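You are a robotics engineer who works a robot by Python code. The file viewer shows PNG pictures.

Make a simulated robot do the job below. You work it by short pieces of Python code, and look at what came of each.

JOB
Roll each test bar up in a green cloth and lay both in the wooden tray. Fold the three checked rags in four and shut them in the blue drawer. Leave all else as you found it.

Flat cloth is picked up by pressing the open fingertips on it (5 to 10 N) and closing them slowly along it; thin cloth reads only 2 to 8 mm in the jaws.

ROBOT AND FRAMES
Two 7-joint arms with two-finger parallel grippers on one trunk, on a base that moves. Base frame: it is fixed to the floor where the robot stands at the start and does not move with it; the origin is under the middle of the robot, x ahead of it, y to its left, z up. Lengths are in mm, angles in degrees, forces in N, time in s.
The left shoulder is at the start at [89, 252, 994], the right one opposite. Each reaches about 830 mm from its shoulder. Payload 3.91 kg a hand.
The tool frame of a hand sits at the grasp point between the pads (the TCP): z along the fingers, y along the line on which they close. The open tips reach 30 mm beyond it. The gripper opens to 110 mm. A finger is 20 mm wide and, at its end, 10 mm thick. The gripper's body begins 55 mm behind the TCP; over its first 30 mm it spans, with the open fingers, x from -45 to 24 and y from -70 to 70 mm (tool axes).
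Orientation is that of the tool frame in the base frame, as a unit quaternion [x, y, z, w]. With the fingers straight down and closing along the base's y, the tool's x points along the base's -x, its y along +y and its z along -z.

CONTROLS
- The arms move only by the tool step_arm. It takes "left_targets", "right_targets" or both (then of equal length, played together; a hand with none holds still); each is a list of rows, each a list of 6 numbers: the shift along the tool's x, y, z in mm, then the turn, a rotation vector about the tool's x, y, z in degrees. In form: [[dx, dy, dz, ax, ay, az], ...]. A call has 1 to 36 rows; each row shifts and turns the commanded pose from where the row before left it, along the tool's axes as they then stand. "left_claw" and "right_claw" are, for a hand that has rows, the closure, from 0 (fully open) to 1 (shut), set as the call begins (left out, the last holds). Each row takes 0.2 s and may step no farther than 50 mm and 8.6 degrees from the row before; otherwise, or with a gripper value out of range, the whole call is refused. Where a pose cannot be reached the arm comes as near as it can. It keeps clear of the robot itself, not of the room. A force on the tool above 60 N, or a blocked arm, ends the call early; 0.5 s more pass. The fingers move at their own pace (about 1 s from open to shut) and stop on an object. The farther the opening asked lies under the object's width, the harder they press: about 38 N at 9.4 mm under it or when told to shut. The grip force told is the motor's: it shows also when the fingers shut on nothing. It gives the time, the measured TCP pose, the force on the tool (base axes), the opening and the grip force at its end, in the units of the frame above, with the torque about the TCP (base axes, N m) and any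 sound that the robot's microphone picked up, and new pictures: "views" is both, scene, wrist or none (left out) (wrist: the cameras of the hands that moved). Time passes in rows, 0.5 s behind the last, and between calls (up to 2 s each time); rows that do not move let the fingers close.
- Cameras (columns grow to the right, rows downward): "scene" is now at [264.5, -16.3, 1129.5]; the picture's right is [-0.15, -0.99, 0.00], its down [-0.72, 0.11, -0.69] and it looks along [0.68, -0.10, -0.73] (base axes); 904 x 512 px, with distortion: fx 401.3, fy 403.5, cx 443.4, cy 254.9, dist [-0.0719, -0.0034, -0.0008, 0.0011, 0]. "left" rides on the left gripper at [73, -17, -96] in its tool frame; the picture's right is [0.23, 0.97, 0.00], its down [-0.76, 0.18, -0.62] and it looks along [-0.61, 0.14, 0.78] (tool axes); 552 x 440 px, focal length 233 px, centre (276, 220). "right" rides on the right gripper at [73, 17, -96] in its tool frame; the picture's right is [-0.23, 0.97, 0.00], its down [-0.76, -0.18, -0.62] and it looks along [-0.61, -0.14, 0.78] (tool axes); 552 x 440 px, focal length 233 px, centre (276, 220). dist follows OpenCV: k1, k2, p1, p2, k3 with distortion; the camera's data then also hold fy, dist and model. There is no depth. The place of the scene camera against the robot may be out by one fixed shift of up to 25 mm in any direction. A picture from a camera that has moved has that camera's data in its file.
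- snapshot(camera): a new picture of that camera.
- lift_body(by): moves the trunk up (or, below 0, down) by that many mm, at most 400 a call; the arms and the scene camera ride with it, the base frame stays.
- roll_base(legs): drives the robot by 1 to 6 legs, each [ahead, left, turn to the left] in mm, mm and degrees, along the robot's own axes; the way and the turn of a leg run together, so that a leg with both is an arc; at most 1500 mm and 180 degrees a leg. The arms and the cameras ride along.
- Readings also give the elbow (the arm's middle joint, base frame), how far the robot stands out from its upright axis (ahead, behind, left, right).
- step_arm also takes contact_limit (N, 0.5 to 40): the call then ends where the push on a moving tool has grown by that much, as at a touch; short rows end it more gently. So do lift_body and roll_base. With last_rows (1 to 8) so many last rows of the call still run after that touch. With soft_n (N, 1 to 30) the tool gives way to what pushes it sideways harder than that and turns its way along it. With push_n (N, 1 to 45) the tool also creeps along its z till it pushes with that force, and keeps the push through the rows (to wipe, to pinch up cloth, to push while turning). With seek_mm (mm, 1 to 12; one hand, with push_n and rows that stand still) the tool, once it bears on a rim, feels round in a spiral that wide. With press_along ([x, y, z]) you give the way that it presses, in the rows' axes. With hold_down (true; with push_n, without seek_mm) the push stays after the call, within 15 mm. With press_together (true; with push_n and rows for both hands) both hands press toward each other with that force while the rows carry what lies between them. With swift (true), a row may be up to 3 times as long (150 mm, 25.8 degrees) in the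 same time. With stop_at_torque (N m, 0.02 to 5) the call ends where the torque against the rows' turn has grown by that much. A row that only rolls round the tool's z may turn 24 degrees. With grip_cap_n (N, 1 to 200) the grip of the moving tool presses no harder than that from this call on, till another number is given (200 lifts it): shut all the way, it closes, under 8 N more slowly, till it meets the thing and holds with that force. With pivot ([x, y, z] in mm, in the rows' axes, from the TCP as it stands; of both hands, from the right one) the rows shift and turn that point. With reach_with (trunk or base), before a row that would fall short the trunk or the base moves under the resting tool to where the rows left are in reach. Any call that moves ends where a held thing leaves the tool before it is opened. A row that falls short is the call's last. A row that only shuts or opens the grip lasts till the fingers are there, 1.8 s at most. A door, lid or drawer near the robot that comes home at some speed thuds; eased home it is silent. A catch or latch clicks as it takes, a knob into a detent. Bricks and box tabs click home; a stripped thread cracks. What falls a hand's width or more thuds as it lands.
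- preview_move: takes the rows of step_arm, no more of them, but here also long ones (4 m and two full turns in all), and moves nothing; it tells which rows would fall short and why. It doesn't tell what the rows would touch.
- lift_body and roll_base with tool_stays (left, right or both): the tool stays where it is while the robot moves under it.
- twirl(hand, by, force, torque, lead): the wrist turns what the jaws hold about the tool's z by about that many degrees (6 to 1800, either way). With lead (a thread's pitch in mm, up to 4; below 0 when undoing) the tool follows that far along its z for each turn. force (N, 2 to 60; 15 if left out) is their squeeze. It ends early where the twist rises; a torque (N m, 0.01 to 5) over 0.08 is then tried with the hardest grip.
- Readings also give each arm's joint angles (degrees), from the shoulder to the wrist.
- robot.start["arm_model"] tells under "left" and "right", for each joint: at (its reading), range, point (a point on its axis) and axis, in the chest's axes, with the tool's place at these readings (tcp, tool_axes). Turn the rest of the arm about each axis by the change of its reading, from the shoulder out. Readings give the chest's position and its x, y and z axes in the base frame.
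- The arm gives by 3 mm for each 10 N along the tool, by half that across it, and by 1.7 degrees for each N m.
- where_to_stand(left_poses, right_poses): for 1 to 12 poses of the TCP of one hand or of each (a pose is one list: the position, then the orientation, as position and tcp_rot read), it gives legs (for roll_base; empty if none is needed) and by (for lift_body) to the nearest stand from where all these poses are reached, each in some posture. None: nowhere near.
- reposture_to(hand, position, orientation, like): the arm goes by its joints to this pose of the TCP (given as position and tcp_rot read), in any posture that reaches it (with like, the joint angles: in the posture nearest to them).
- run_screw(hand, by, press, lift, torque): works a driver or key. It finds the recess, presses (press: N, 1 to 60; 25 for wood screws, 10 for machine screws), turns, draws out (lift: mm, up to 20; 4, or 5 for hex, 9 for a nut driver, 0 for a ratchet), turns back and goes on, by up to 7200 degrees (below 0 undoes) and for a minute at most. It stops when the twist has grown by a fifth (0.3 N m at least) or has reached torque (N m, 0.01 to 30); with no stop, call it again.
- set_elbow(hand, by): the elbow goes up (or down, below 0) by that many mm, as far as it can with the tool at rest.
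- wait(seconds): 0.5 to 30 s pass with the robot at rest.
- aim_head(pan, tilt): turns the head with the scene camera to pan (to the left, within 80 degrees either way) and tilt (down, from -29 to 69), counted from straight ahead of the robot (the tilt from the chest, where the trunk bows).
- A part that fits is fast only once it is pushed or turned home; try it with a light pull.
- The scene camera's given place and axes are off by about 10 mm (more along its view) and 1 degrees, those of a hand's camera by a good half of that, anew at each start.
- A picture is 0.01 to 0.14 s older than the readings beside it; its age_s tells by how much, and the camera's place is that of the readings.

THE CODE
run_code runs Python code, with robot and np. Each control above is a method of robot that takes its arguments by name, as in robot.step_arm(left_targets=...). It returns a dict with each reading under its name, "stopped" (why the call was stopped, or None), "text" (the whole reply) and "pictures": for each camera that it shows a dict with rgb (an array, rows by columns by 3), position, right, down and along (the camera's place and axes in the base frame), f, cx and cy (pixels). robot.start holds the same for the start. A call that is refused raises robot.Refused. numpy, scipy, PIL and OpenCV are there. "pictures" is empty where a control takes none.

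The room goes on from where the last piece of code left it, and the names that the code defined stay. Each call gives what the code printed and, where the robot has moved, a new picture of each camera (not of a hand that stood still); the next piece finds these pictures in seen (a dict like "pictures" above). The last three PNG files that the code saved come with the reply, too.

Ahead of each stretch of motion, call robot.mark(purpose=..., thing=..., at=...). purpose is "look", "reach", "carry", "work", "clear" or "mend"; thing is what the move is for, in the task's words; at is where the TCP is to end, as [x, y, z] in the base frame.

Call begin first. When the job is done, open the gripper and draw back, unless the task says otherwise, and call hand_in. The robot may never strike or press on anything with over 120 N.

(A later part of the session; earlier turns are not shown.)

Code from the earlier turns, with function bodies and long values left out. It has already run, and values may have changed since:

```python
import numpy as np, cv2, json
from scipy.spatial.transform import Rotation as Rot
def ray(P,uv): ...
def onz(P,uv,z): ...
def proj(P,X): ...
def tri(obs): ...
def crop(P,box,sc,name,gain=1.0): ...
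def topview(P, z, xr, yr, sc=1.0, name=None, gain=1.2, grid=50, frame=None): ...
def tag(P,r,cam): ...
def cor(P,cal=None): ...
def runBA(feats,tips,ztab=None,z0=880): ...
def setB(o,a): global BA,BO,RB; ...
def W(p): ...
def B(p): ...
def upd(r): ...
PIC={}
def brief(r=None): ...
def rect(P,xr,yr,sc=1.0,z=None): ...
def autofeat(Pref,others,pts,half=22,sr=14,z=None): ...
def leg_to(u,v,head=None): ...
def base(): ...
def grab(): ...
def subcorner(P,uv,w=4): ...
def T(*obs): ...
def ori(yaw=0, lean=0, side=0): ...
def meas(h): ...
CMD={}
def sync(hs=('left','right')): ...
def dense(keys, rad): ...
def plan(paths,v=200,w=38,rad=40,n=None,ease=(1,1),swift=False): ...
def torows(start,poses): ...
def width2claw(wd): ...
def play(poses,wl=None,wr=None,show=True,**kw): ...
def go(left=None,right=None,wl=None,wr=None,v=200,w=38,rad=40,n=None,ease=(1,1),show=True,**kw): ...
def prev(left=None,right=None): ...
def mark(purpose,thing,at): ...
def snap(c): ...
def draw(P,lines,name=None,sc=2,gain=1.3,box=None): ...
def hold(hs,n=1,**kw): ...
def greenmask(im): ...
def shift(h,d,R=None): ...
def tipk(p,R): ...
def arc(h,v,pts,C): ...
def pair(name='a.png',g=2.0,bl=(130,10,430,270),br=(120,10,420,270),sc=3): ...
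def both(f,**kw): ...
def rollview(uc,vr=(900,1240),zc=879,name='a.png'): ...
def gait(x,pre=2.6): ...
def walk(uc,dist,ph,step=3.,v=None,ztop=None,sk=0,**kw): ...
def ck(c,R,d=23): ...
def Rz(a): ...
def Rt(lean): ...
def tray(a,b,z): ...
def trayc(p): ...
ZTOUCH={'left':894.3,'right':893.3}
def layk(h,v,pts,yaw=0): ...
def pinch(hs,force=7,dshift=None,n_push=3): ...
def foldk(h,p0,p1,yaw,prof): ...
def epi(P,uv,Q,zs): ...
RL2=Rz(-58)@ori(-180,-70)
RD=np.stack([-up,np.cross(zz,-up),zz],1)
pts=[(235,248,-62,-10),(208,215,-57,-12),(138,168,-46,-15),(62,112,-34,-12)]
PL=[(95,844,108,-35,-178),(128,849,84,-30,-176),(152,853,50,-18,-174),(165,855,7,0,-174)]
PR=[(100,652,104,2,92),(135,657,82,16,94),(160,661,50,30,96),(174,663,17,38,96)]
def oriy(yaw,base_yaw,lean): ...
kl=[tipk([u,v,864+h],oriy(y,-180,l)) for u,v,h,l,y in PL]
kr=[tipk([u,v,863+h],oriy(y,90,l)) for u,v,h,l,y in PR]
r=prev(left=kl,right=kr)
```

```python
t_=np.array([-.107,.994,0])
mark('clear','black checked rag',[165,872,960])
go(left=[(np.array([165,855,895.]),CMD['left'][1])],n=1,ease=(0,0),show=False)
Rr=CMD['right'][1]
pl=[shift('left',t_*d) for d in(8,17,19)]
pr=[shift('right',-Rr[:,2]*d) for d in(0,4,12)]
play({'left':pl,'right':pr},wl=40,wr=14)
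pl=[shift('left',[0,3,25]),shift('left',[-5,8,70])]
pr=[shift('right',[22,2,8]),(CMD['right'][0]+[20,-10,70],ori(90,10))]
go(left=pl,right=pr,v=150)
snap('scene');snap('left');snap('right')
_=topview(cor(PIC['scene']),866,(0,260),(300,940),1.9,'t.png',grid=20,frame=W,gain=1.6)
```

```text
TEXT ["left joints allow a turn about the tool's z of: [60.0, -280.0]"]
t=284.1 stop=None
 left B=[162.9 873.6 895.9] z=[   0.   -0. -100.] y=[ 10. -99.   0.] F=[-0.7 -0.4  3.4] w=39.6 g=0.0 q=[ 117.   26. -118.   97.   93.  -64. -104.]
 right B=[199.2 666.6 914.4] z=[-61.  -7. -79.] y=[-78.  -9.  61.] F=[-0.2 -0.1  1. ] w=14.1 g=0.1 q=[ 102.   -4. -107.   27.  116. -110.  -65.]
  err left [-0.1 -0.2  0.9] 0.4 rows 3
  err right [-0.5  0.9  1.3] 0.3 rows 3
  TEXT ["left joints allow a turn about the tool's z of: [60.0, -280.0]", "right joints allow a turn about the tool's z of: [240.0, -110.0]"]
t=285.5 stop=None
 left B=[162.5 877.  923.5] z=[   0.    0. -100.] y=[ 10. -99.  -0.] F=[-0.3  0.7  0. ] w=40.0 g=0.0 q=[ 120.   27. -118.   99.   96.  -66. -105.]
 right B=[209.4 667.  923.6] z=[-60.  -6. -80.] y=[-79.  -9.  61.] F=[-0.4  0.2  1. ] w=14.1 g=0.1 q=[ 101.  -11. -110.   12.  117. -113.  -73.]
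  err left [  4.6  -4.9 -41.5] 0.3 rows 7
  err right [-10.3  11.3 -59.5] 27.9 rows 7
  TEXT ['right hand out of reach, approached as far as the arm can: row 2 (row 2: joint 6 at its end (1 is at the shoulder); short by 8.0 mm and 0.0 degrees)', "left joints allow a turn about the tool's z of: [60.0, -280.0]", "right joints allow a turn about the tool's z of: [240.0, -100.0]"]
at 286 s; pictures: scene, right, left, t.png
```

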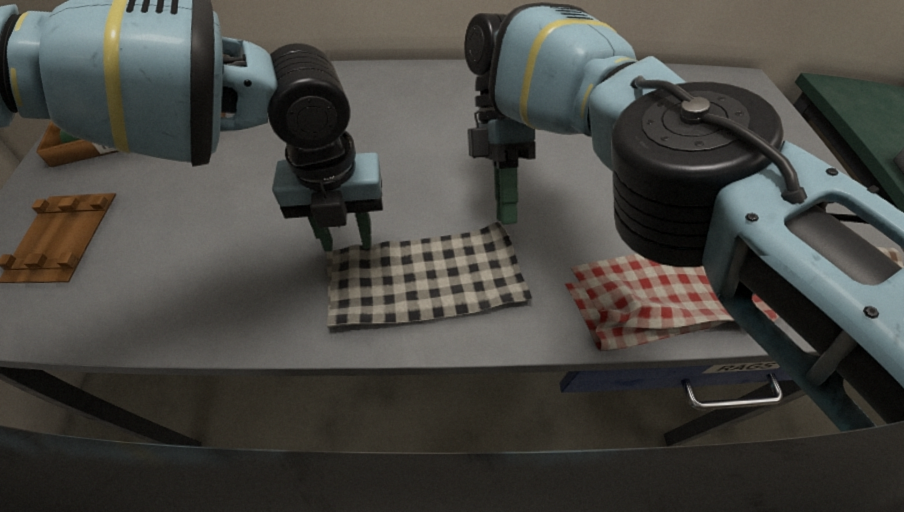

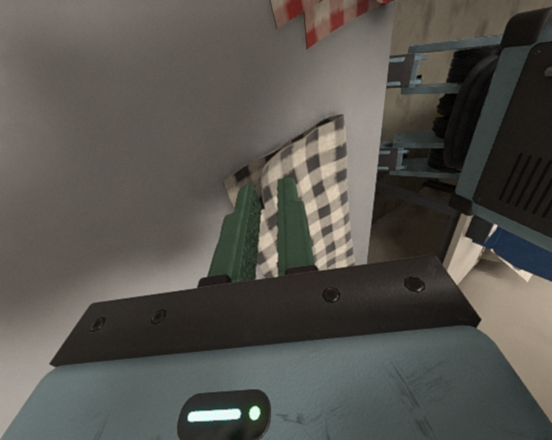

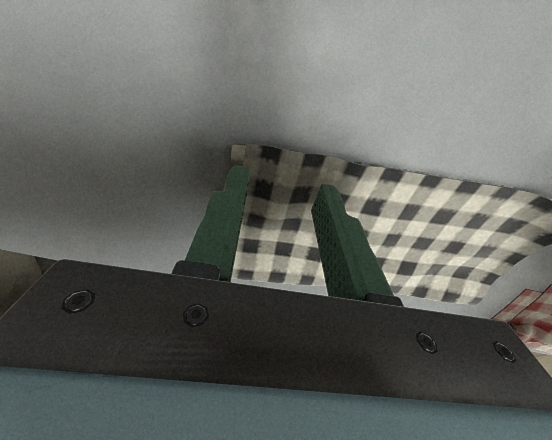

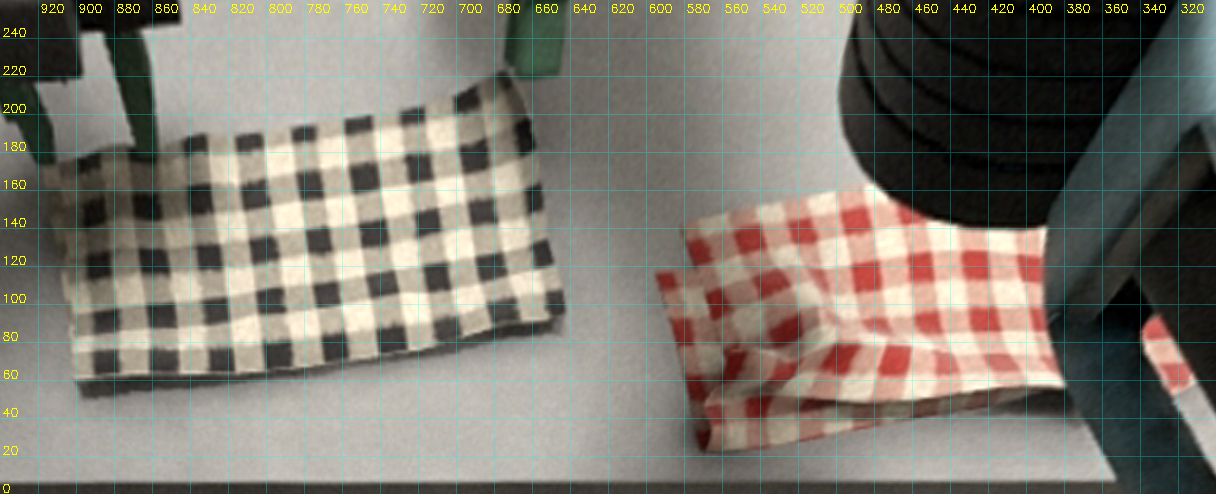

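```python
sync()
crop(PIC['scene'],(450,170,560,320),6,'a.png',1.8)
crop(PIC['right'],(190,90,380,290),5,'b.png',1.6)
print(meas('right')[0]+30*meas('right')[1][:,2])
```

```text
[191.3 665.1 899.7]
at 286 s; pictures: a.png, b.png
```

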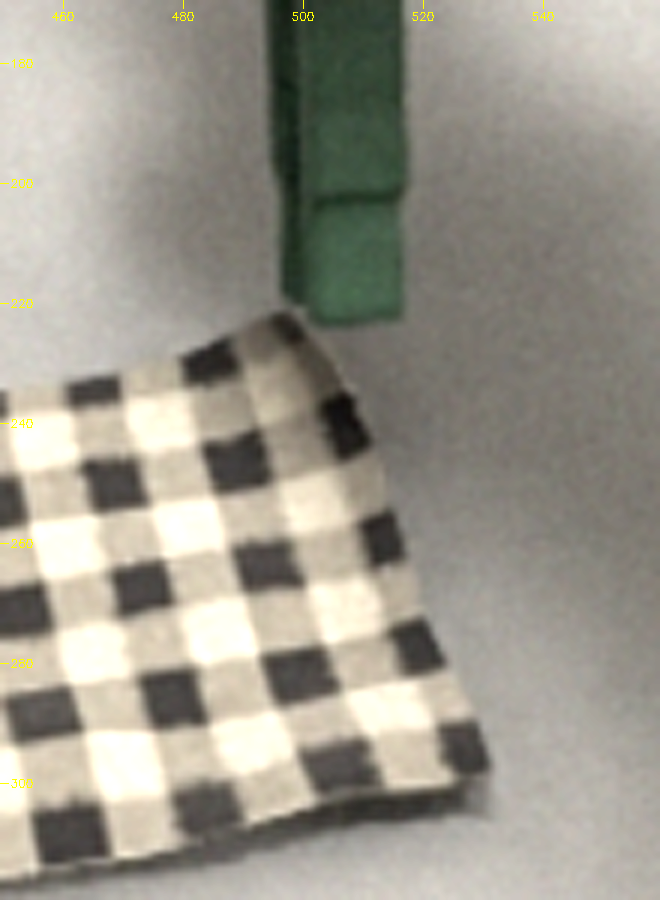

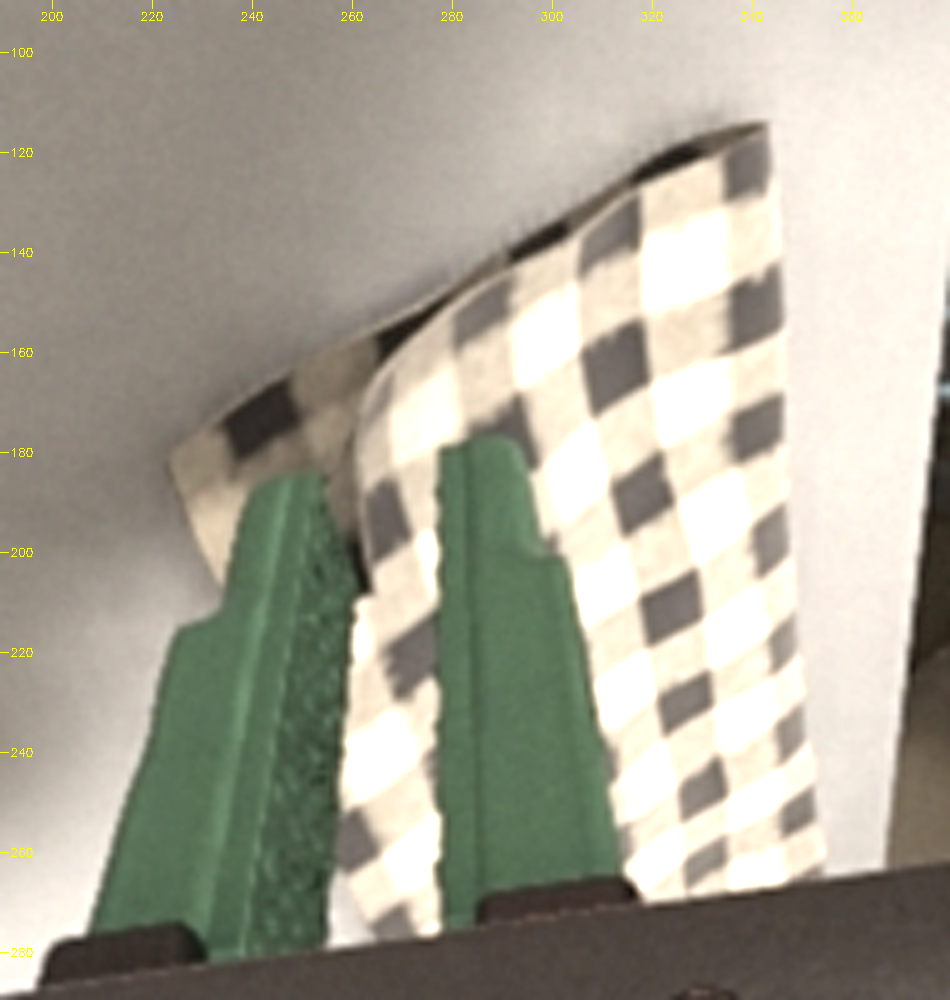

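```python
tp=meas('right')[0]+30*meas('right')[1][:,2]
kr=[tipk(tp+[3,-24,0],oriy(96,90,33)),tipk(tp+[-5,-45,30],oriy(94,90,18)),(np.array([150,630,985.]),ori(90,0))]
kl=[(np.array([161,878,945.]),ori(-165)),(np.array([150,880,970.]),ori(-130)),(np.array([140,880,985.]),ori(-90))]
r=prev(left=kl,right=kr)
if 'every row' in r['text']:
    mark('clear','black checked rag',kr[-1][0])
    go(left=kl,right=kr,v=150,rad=20,wl=46)
    snap('scene');snap('left');snap('right')
    _=topview(cor(PIC['scene']),866,(0,260),(300,940),1.9,'t.png',grid=20,frame=W,gain=1.6)
```

```text
every row is in reach
t=288.6 stop=None
 left B=[139.7 880.  985.2] z=[  -0.   -1. -100.] y=[100.   1.  -0.] F=[-0.3  0.9 -0.1] w=45.9 g=0.2 q=[ 130.   29. -119.  106.  103.  -68.  -19.]
 right B=[149.6 630.  985.3] z=[   0.    0. -100.] y=[-100.    0.    0.] F=[-0.1 -0.2  0.4] w=14.1 g=0.1 q=[ 126.   28. -114.  102.  101.  -72.  -21.]
  err left [-0.3 -0.   0.2] 0.5 rows 13
  err right [-0.4  0.   0.3] 0.1 rows 13
  TEXT ["left joints allow a turn about the tool's z of: [150.0, -200.0]", "right joints allow a turn about the tool's z of: [210.0, -150.0]"]
at 289 s; pictures: scene, right, left, t.png
```

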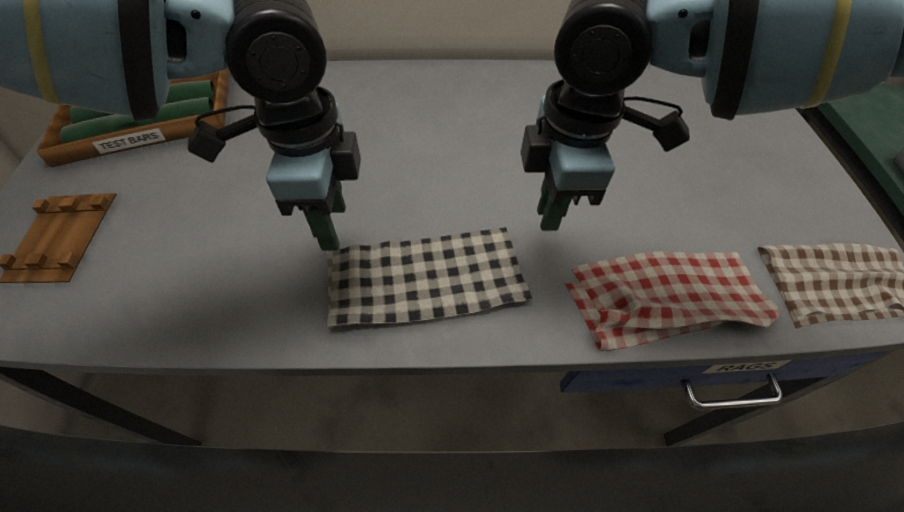

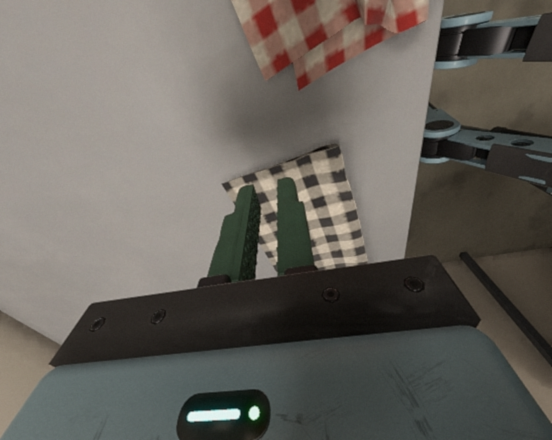

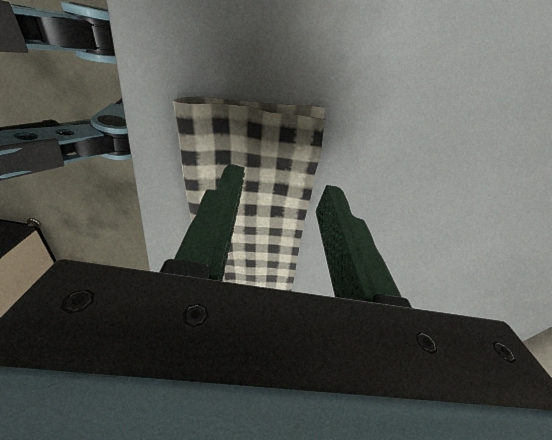

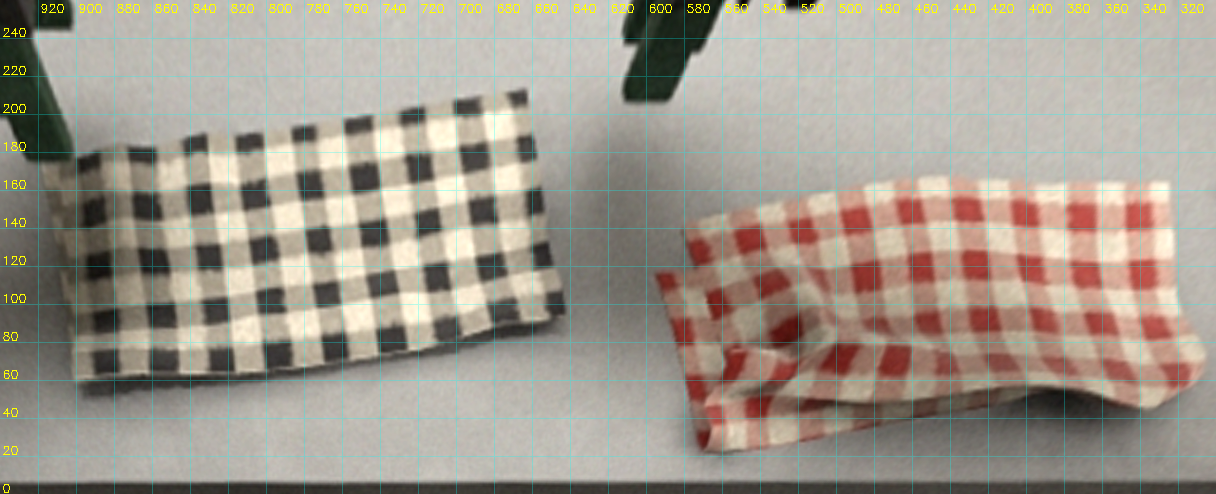

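```python
mark('mend','red checked rag',[140,577,985])
upd(robot.roll_base(legs=[leg_to(-330,455)]));sync();print(base());brief()
snap('left');snap('right')
_=topview(cor(PIC['scene']),866,(0,260),(260,680),2.6,'t.png',grid=20,frame=W,gain=1.6)
crop(PIC['left'],(120,40,420,290),3.5,'a.png',1.5)
crop(PIC['right'],(140,40,440,290),3.5,'b.png',1.5)
```

```text
(array([-332.1,  455.9]), np.float64(-0.01))
t=291.9 stop=None
 left B=[130.7 589.1 985. ] z=[  -0.   -1. -100.] y=[100.   2.  -0.] F=[-0.3  0.7 -0.2] w=45.9 g=0.1 q=[ 130.   29. -119.  106.  103.  -68.  -19.]
 right B=[145.4 339.5 985.9] z=[   0.    0. -100.] y=[-100.   -2.    0.] F=[-0.1 -0.1  0.4] w=14.1 g=0.0 q=[ 126.   28. -114.  102.  101.  -72.  -22.]
at 292 s; pictures: scene, right, left, t.png, a.png, b.png
```

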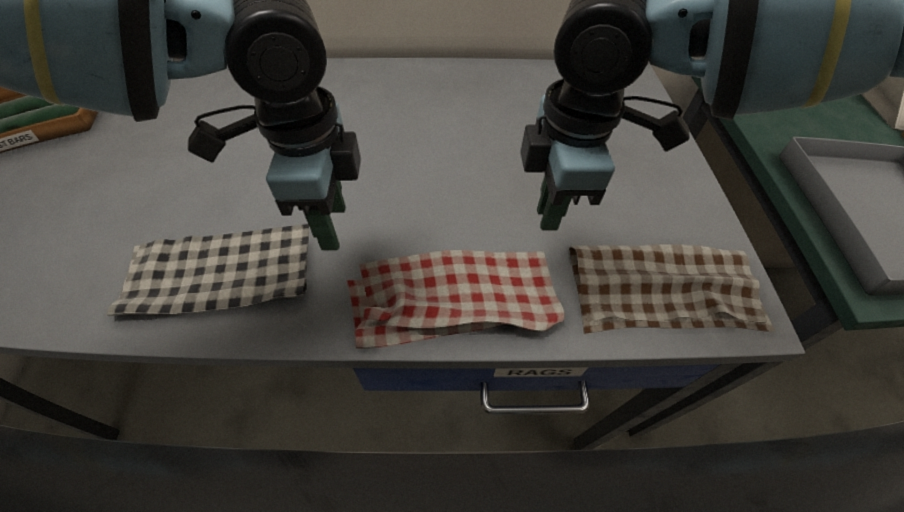

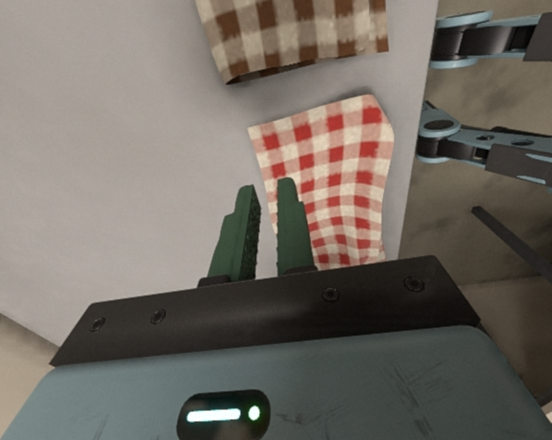

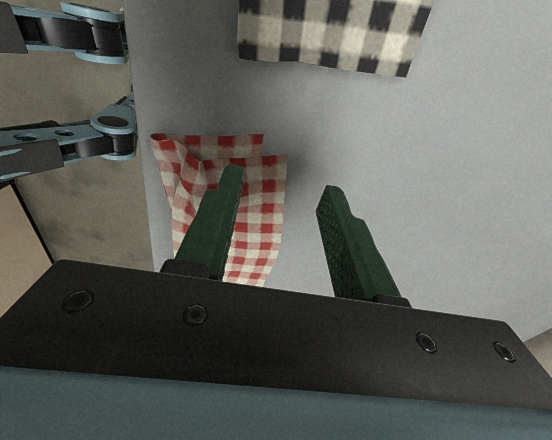

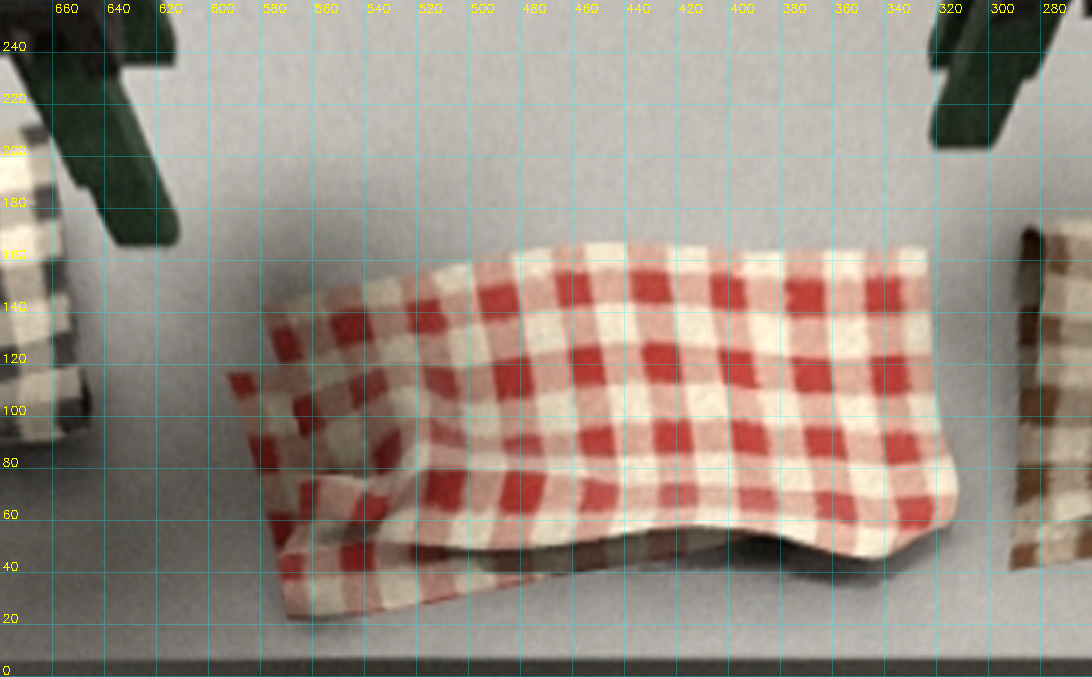

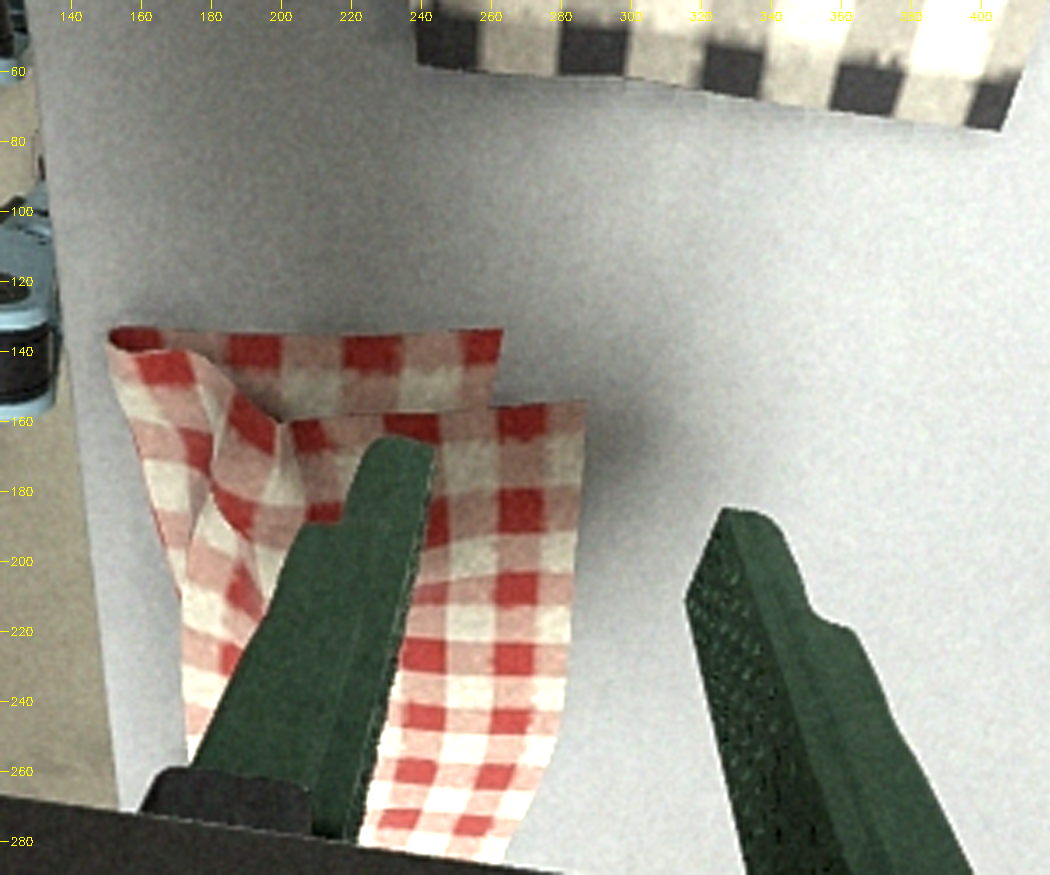

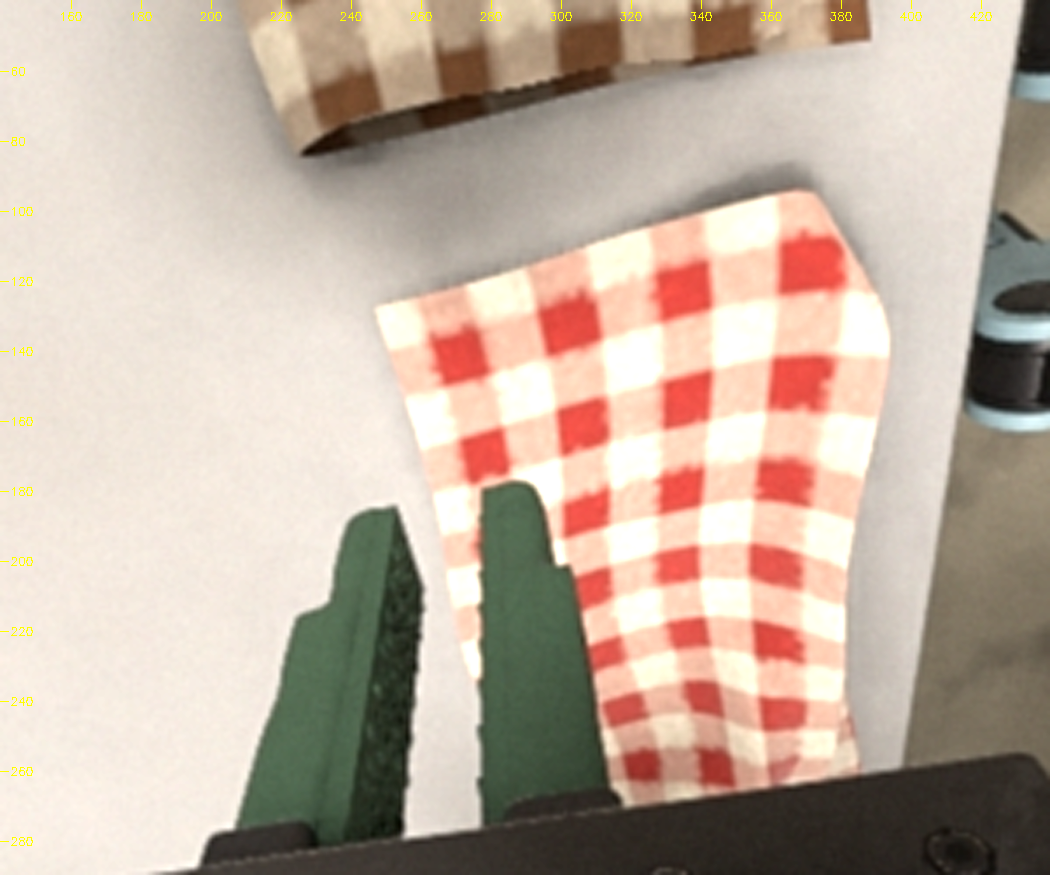

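```python
cL=B(onz(cor(PIC['left']),(287,154.5),865));cL2=B(onz(cor(PIC['left']),(283,215),865))
cR=B(onz(cor(PIC['right']),(247,127.5),866));cR2=B(onz(cor(PIC['right']),(263,180),866))
print(cL,cL2,cR,cR2)
eL=(cL2-cL)[:2];eL/=np.linalg.norm(eL);nL=np.array([eL[1],-eL[0]]);print(eL,nL)
eR=(cR2-cR)[:2];eR/=np.linalg.norm(eR);nR=np.array([-eR[1],eR[0]]);print(eR,nR)
gL=cL[:2]+27*eL+12*nL;gR=cR[:2]+14*eR+27*nR
yL=-180+np.degrees(np.arctan2(eL[0],-eL[1]));yR=90+np.degrees(np.arctan2(-eR[0],eR[1]));print(gL,yL,gR,yR)
kl=[(np.array([*gL,925.]),ori(yL))];kr=[(np.array([*gR,925.]),ori(yR))]
r=prev(left=kl,right=kr)
if 'every row' in r['text']:
    mark('mend','red checked rag',[*gR,894])
    go(left=kl,right=kr,wl=46,wr=46)
    snap('left');snap('right')
    pair('a.png',1.5,(150,60,420,300),(130,60,400,300),2)
```

```text
[140.4 574.4 865. ] [155.6 505.2 865. ] [164.4 320.9 866. ] [163.  375.6 866. ]
[ 0.2 -1. ] [-1.  -0.2]
[-0.  1.] [-1. -0.]
[134.5 545.4] -167.64031374528918 [137.1 334.2] 91.47627040454914
every row is in reach
t=295.3 stop=None
 left B=[134.7 544.8 925. ] z=[   0.   -0. -100.] y=[ 21. -98.   0.] F=[-0.4  0.8  0. ] w=45.9 g=0.0 q=[ 120.   22. -117.  100.   95.  -66.  -93.]
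 right B=[137.2 333.2 925.3] z=[   0.    0. -100.] y=[-100.   -3.    0.] F=[ 0.3 -0.2  0.5] w=45.9 g=0.1 q=[ 120.   28. -116.  102.   94.  -67.  -20.]
  err left [ 0.2 -0.6  0. ] 0.2 rows 13
  err right [ 0.1 -1.   0.3] 0.0 rows 13
  TEXT ["left joints allow a turn about the tool's z of: [70.0, -280.0]", "right joints allow a turn about the tool's z of: [200.0, -150.0]"]
at 295 s; pictures: scene, right, left, a.png
```

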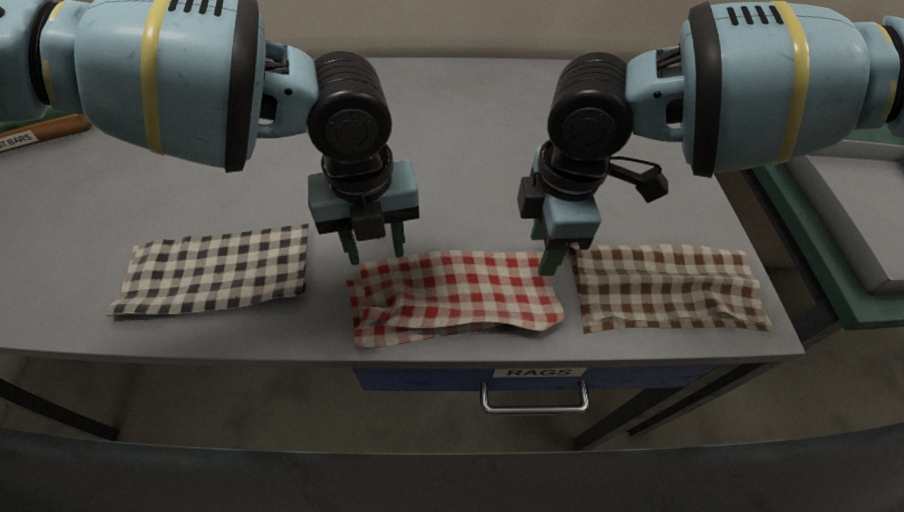

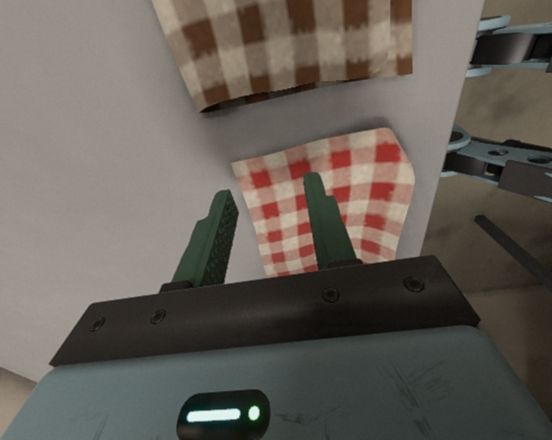

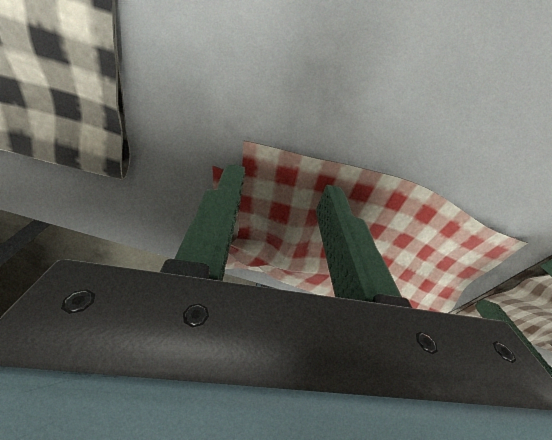

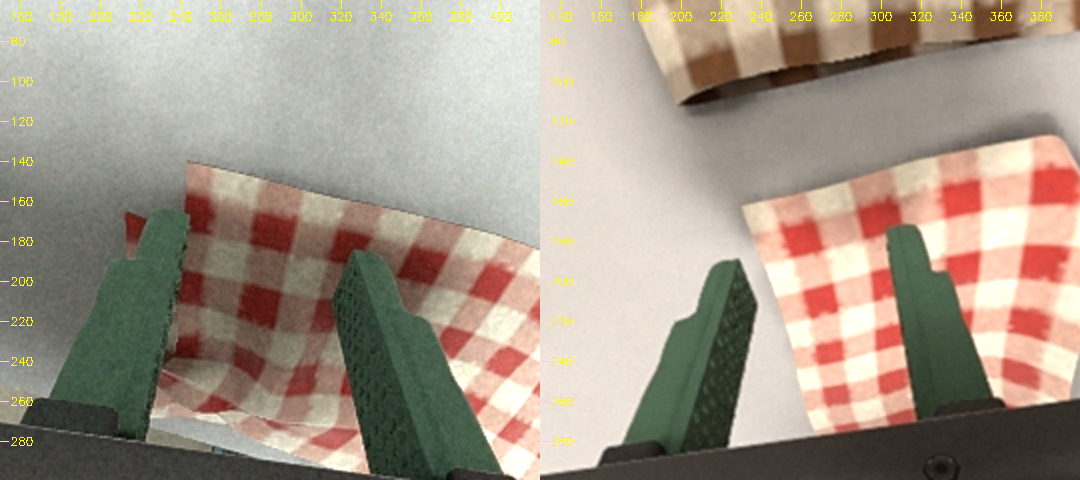

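```python
go(left=[(np.array([*gL,ZTOUCH['left']+0.7]),ori(yL))],right=[(np.array([*gR,ZTOUCH['right']+1.5]),ori(yR))],v=110,show=False)
pinch(['left','right'],5,{'left':[*(12*eL),0],'right':[*(-8*nR),0]})
snap('left');snap('right')
pair('a.png',1.5,(180,100,390,270),(160,100,370,270),3)
```

```text
TEXT ["left joints allow a turn about the tool's z of: [80.0, -270.0]", "right joints allow a turn about the tool's z of: [190.0, -150.0]"]
  TEXT ["left joints allow a turn about the tool's z of: [80.0, -270.0]", "right joints allow a turn about the tool's z of: [190.0, -150.0]"]
t=298.6 stop=None
 left B=[137.  532.1 894.9] z=[   1.   -1. -100.] y=[ 21. -98.   1.] F=[-0.4 -2.4  5.4] w=3.0 g=15.6 q=[ 116.   20. -117.   97.   93.  -64.  -92.]
 right B=[144.8 335.3 895.6] z=[  -0.    0. -100.] y=[-100.   -3.    0.] F=[0.5 2.1 4.8] w=3.7 g=11.7 q=[ 116.   26. -118.   98.   93.  -64.  -21.]
  err left [0. 0. 0.] 0.0 rows 4
  err right [0. 0. 0.] 0.0 rows 4
  TEXT ["left joints allow a turn about the tool's z of: [80.0, -270.0]", "right joints allow a turn about the tool's z of: [190.0, -150.0]"]
closing took 1.3
at 299 s; pictures: scene, right, left, a.png
```

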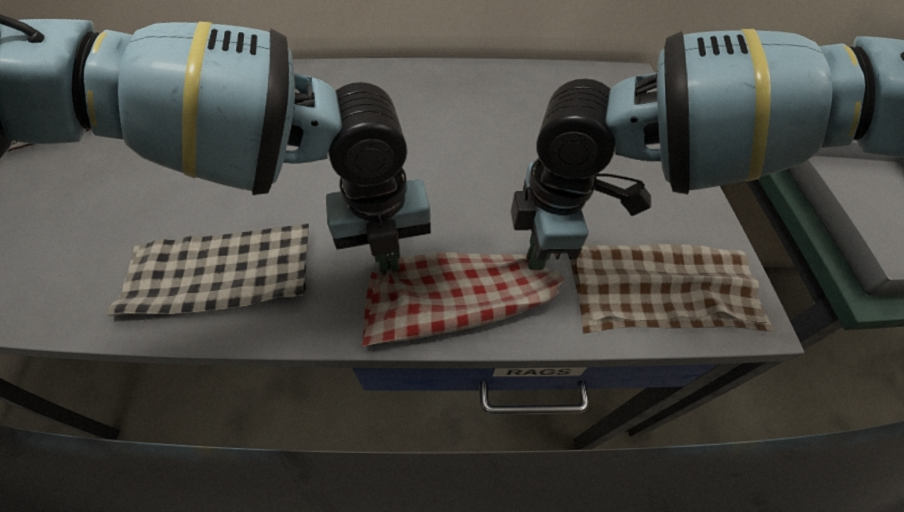

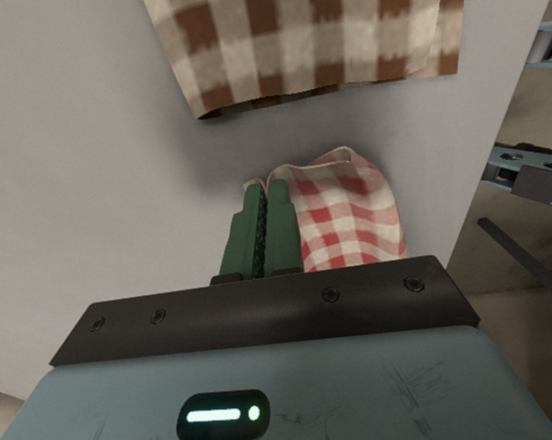

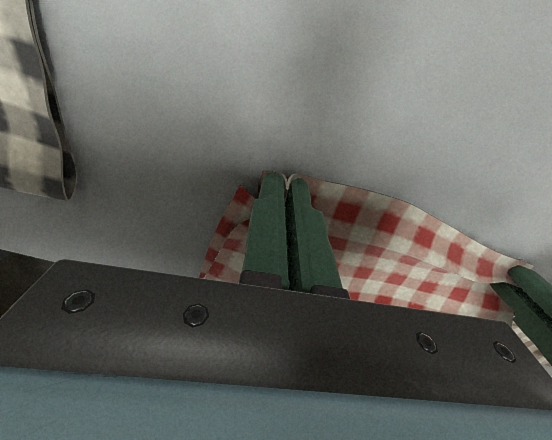

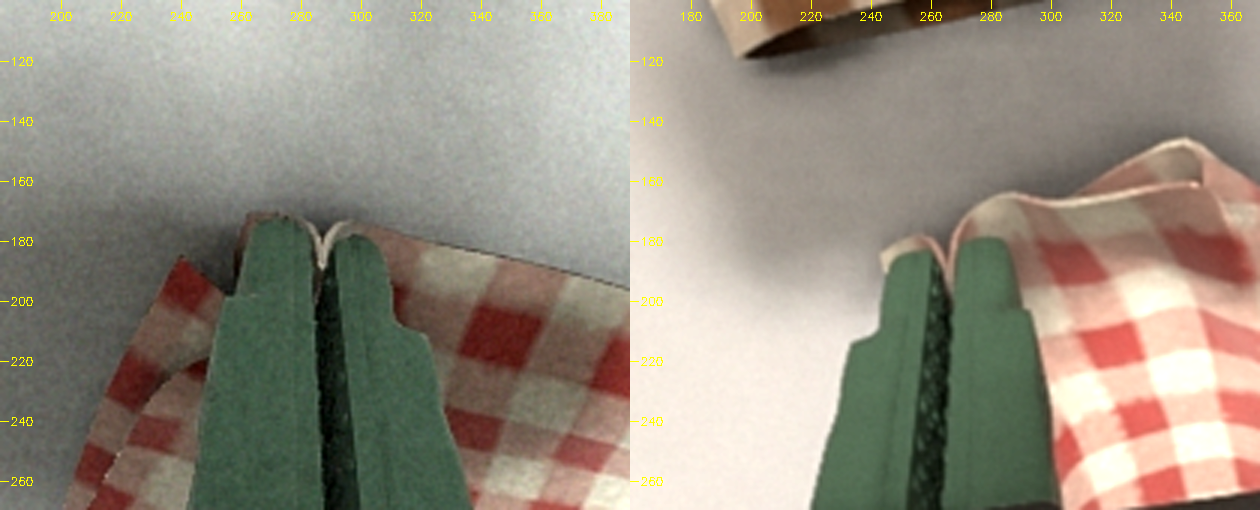

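```python
kl=[tipk([128,534,915],ori(-172,-8)),tipk([120,545,985],ori(-180,-36))]
kr=[tipk([134,339,905],ori(91,0)),tipk([120,351,960],ori(90,-4))]
r=prev(left=kl,right=kr)
if 'every row' in r['text']:
    mark('mend','red checked rag',kr[-1][0])
    go(left=kl,right=kr,v=150,rad=30)
    snap('left');snap('right');snap('scene')
    crop(PIC['scene'],(300,150,620,380),3.2,'b.png',1.6)
```

```text
every row is in reach
t=300.6 stop=None
 left B=[ 103.4  544.8 1010.1] z=[ 59.   0. -81.] y=[   0. -100.   -0.] F=[-0.7 -2.5 -0.7] w=2.6 g=15.7 q=[ 134.   23. -120.  130.   58.  -73.  -65.]
 right B=[118.6 350.  989.9] z=[   7.    1. -100.] y=[-100.    0.   -7.] F=[0.  2.4 0.3] w=3.7 g=12.0 q=[ 127.   28. -113.  110.   96.  -70.  -12.]
  err left [ 1.  -0.2  0.8] 0.2 rows 8
  err right [ 0.7 -1.  -0. ] 0.4 rows 8
  TEXT ["left joints allow a turn about the tool's z of: [130.0, -280.0]", "right joints allow a turn about the tool's z of: [190.0, -160.0]"]
at 301 s; pictures: scene, right, left, b.png
```

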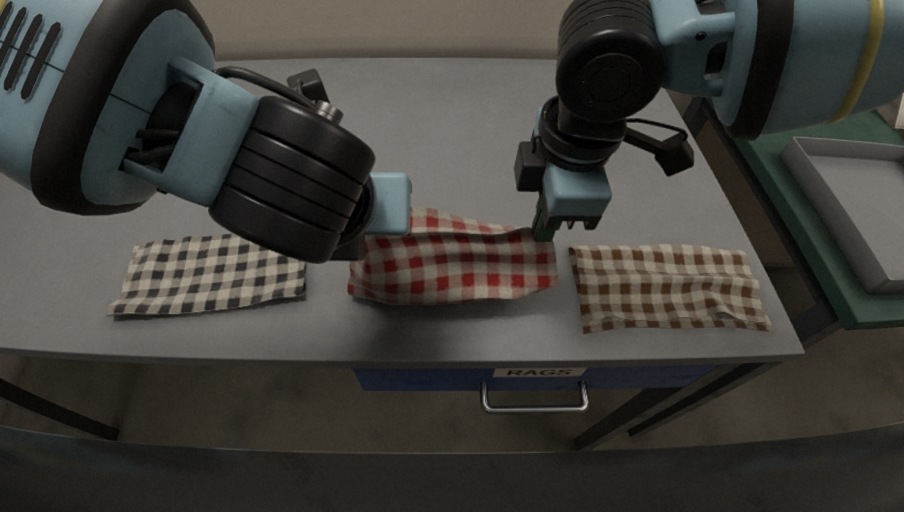

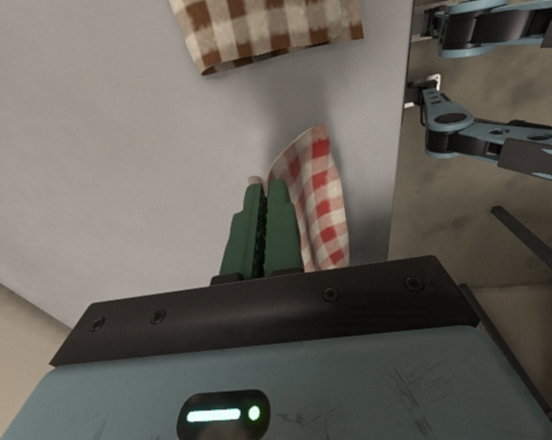

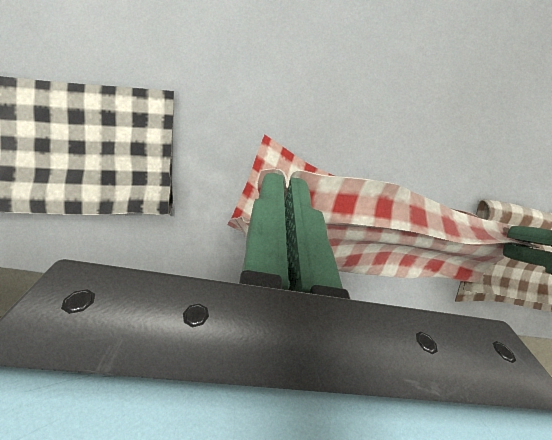

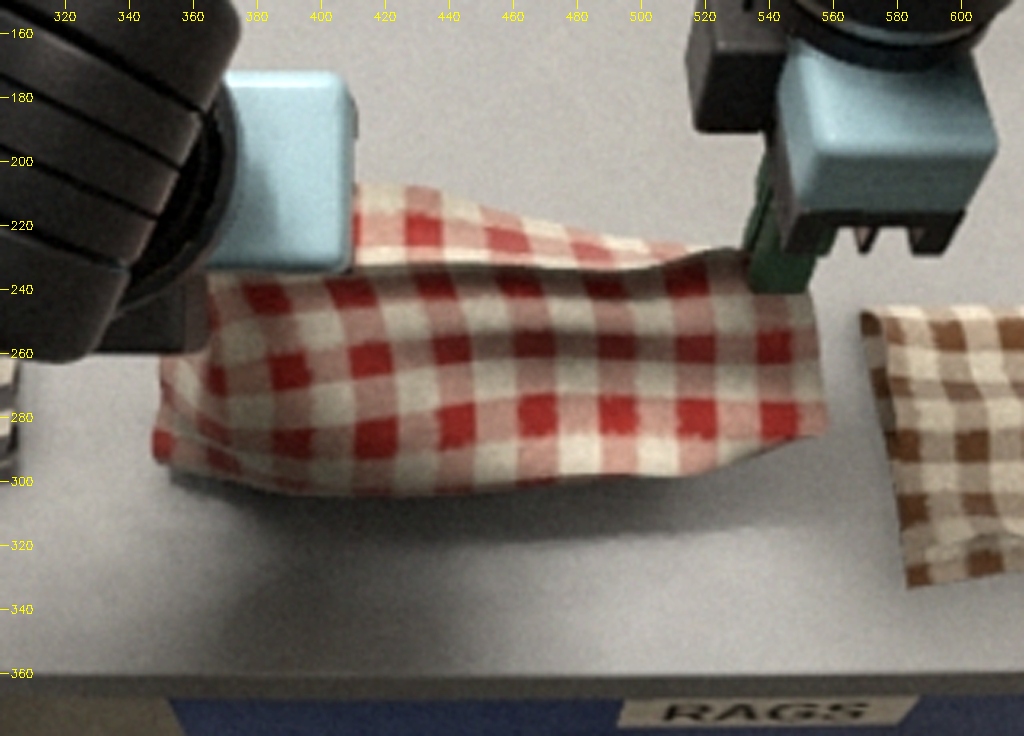

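```python
def mid(Ra,Rb,f): return Rot.from_rotvec(Rot.from_matrix(Rb@Ra.T).as_rotvec()*f).as_matrix()@Ra
kl=[tipk([175,552,1120],mid(CMD['left'][1],RL2,.5)),tipk([226,548,1240],RL2)]
kr=[tipk([180,400,1022],mid(CMD['right'][1],RD,.5)),tipk([240,482,1070],RD)]
r=prev(left=kl,right=kr)
if 'every row' in r['text']:
    mark('mend','red checked rag',kr[-1][0])
    go(left=kl,right=kr,v=170,w=34,rad=60)
    crop(snap('scene'),(250,0,560,260),3,'a.png',1.8)
    crop(snap('right'),(130,0,460,320),3,'b.png',1.4)
```

```text
every row is in reach
t=304.7 stop=None
 left B=[ 212.6  571.  1249.7] z=[ 50. -79. -35.] y=[-85. -53.   0.] F=[-0.5  0.2 -0.4] w=2.6 g=15.0 q=[ 164.   40. -141.  109.   23.   13.  -83.]
 right B=[ 223.5  459.7 1084.5] z=[ 57.  68. -47.] y=[-78.  62.  -4.] F=[ 2.  -0.3 -0.5] w=3.3 g=11.5 q=[109.  34. -93. 109.  47. -34.  46.]
  err left [ 1.6 -0.9 -0.6] 0.6 rows 13
  err right [ 0.2 -1.7  0.5] 0.6 rows 13
  TEXT ["left joints allow a turn about the tool's z of: [170.0, -270.0]", "right joints allow a turn about the tool's z of: [190.0, -330.0]"]
at 305 s; pictures: scene, right, left, a.png, b.png
```

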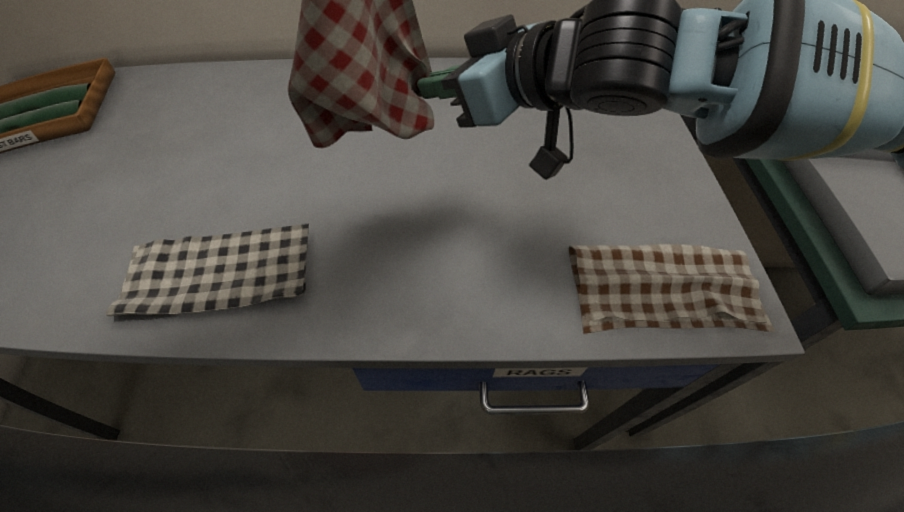

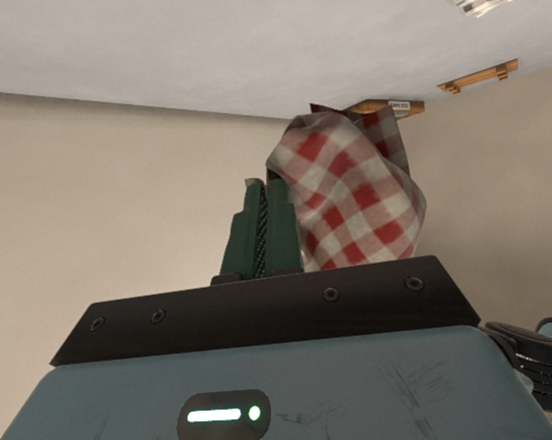

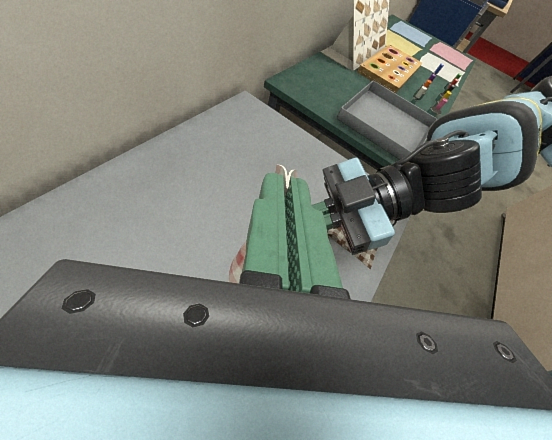

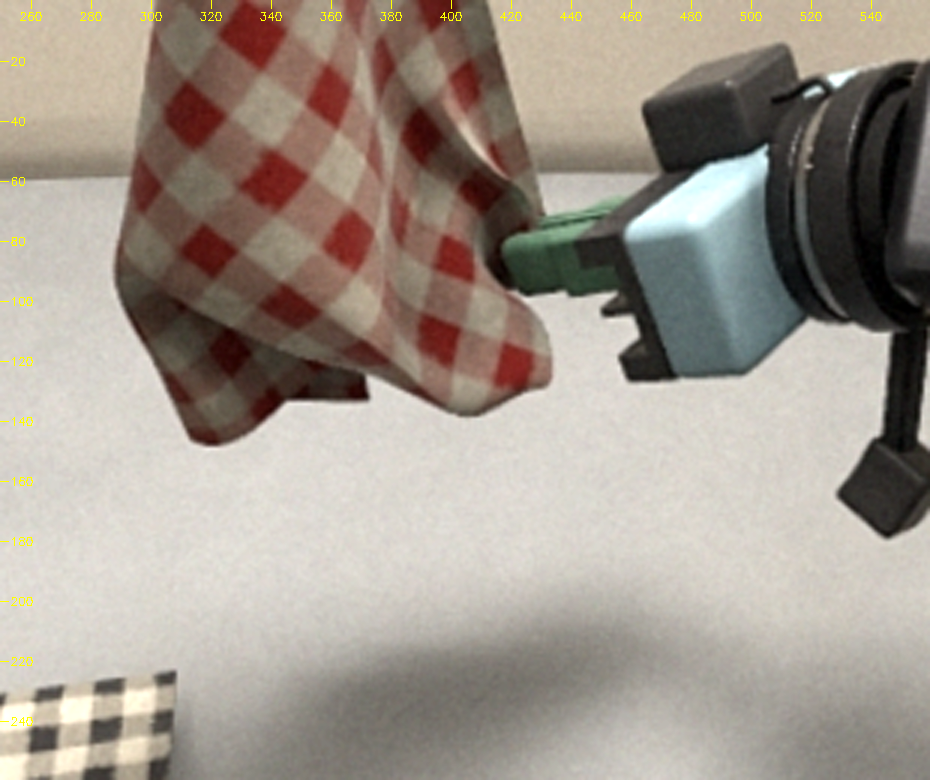

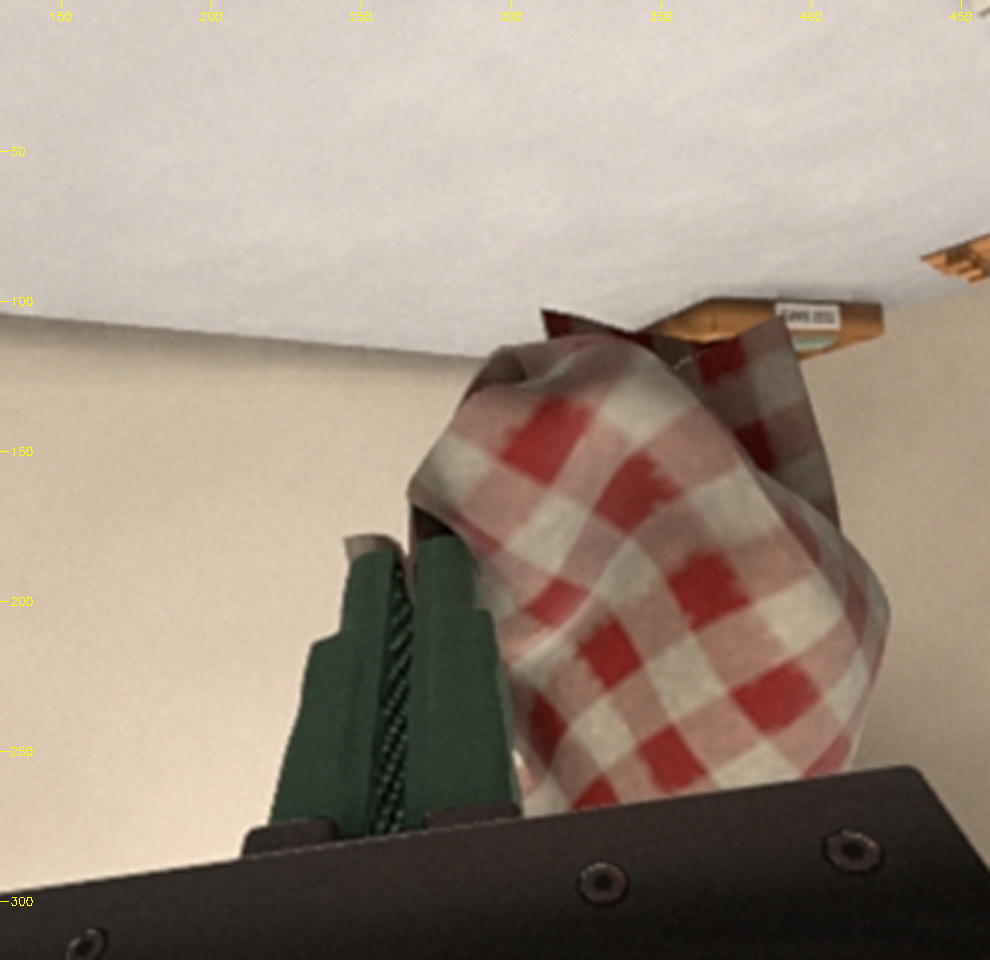

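```python
Rr=CMD['right'][1]
mark('mend','red checked rag',CMD['right'][0]-50*Rr[:,2])
play({'right':[shift('right',-Rr[:,2]*d) for d in(0,4,18,35,46,50)]},wr=42,grip_cap_n=200)
crop(snap('scene'),(250,0,560,260),3,'a.png',1.8)
crop(snap('right'),(130,0,460,320),3,'b.png',1.4)
```

```text
t=307.3 stop=None
 left B=[ 212.7  571.2 1249.4] z=[ 50. -79. -35.] y=[-84. -53.   0.] F=[-0.5  0.1 -0.3] w=2.6 g=15.3 q=[ 165.   40. -141.  109.   23.   13.  -83.]
 right B=[ 195.1  425.3 1108.1] z=[ 56.  68. -47.] y=[-78.  62.  -3.] F=[ 2.2 -0.3 -0.4] w=42.5 g=0.1 q=[114.  42. -94. 117.  51. -35.  46.]
  err right [-0.3 -1.8  0.6] 0.3 rows 6
  TEXT ["right joints allow a turn about the tool's z of: [190.0, -320.0]"]
at 308 s; pictures: scene, right, a.png, b.png
```

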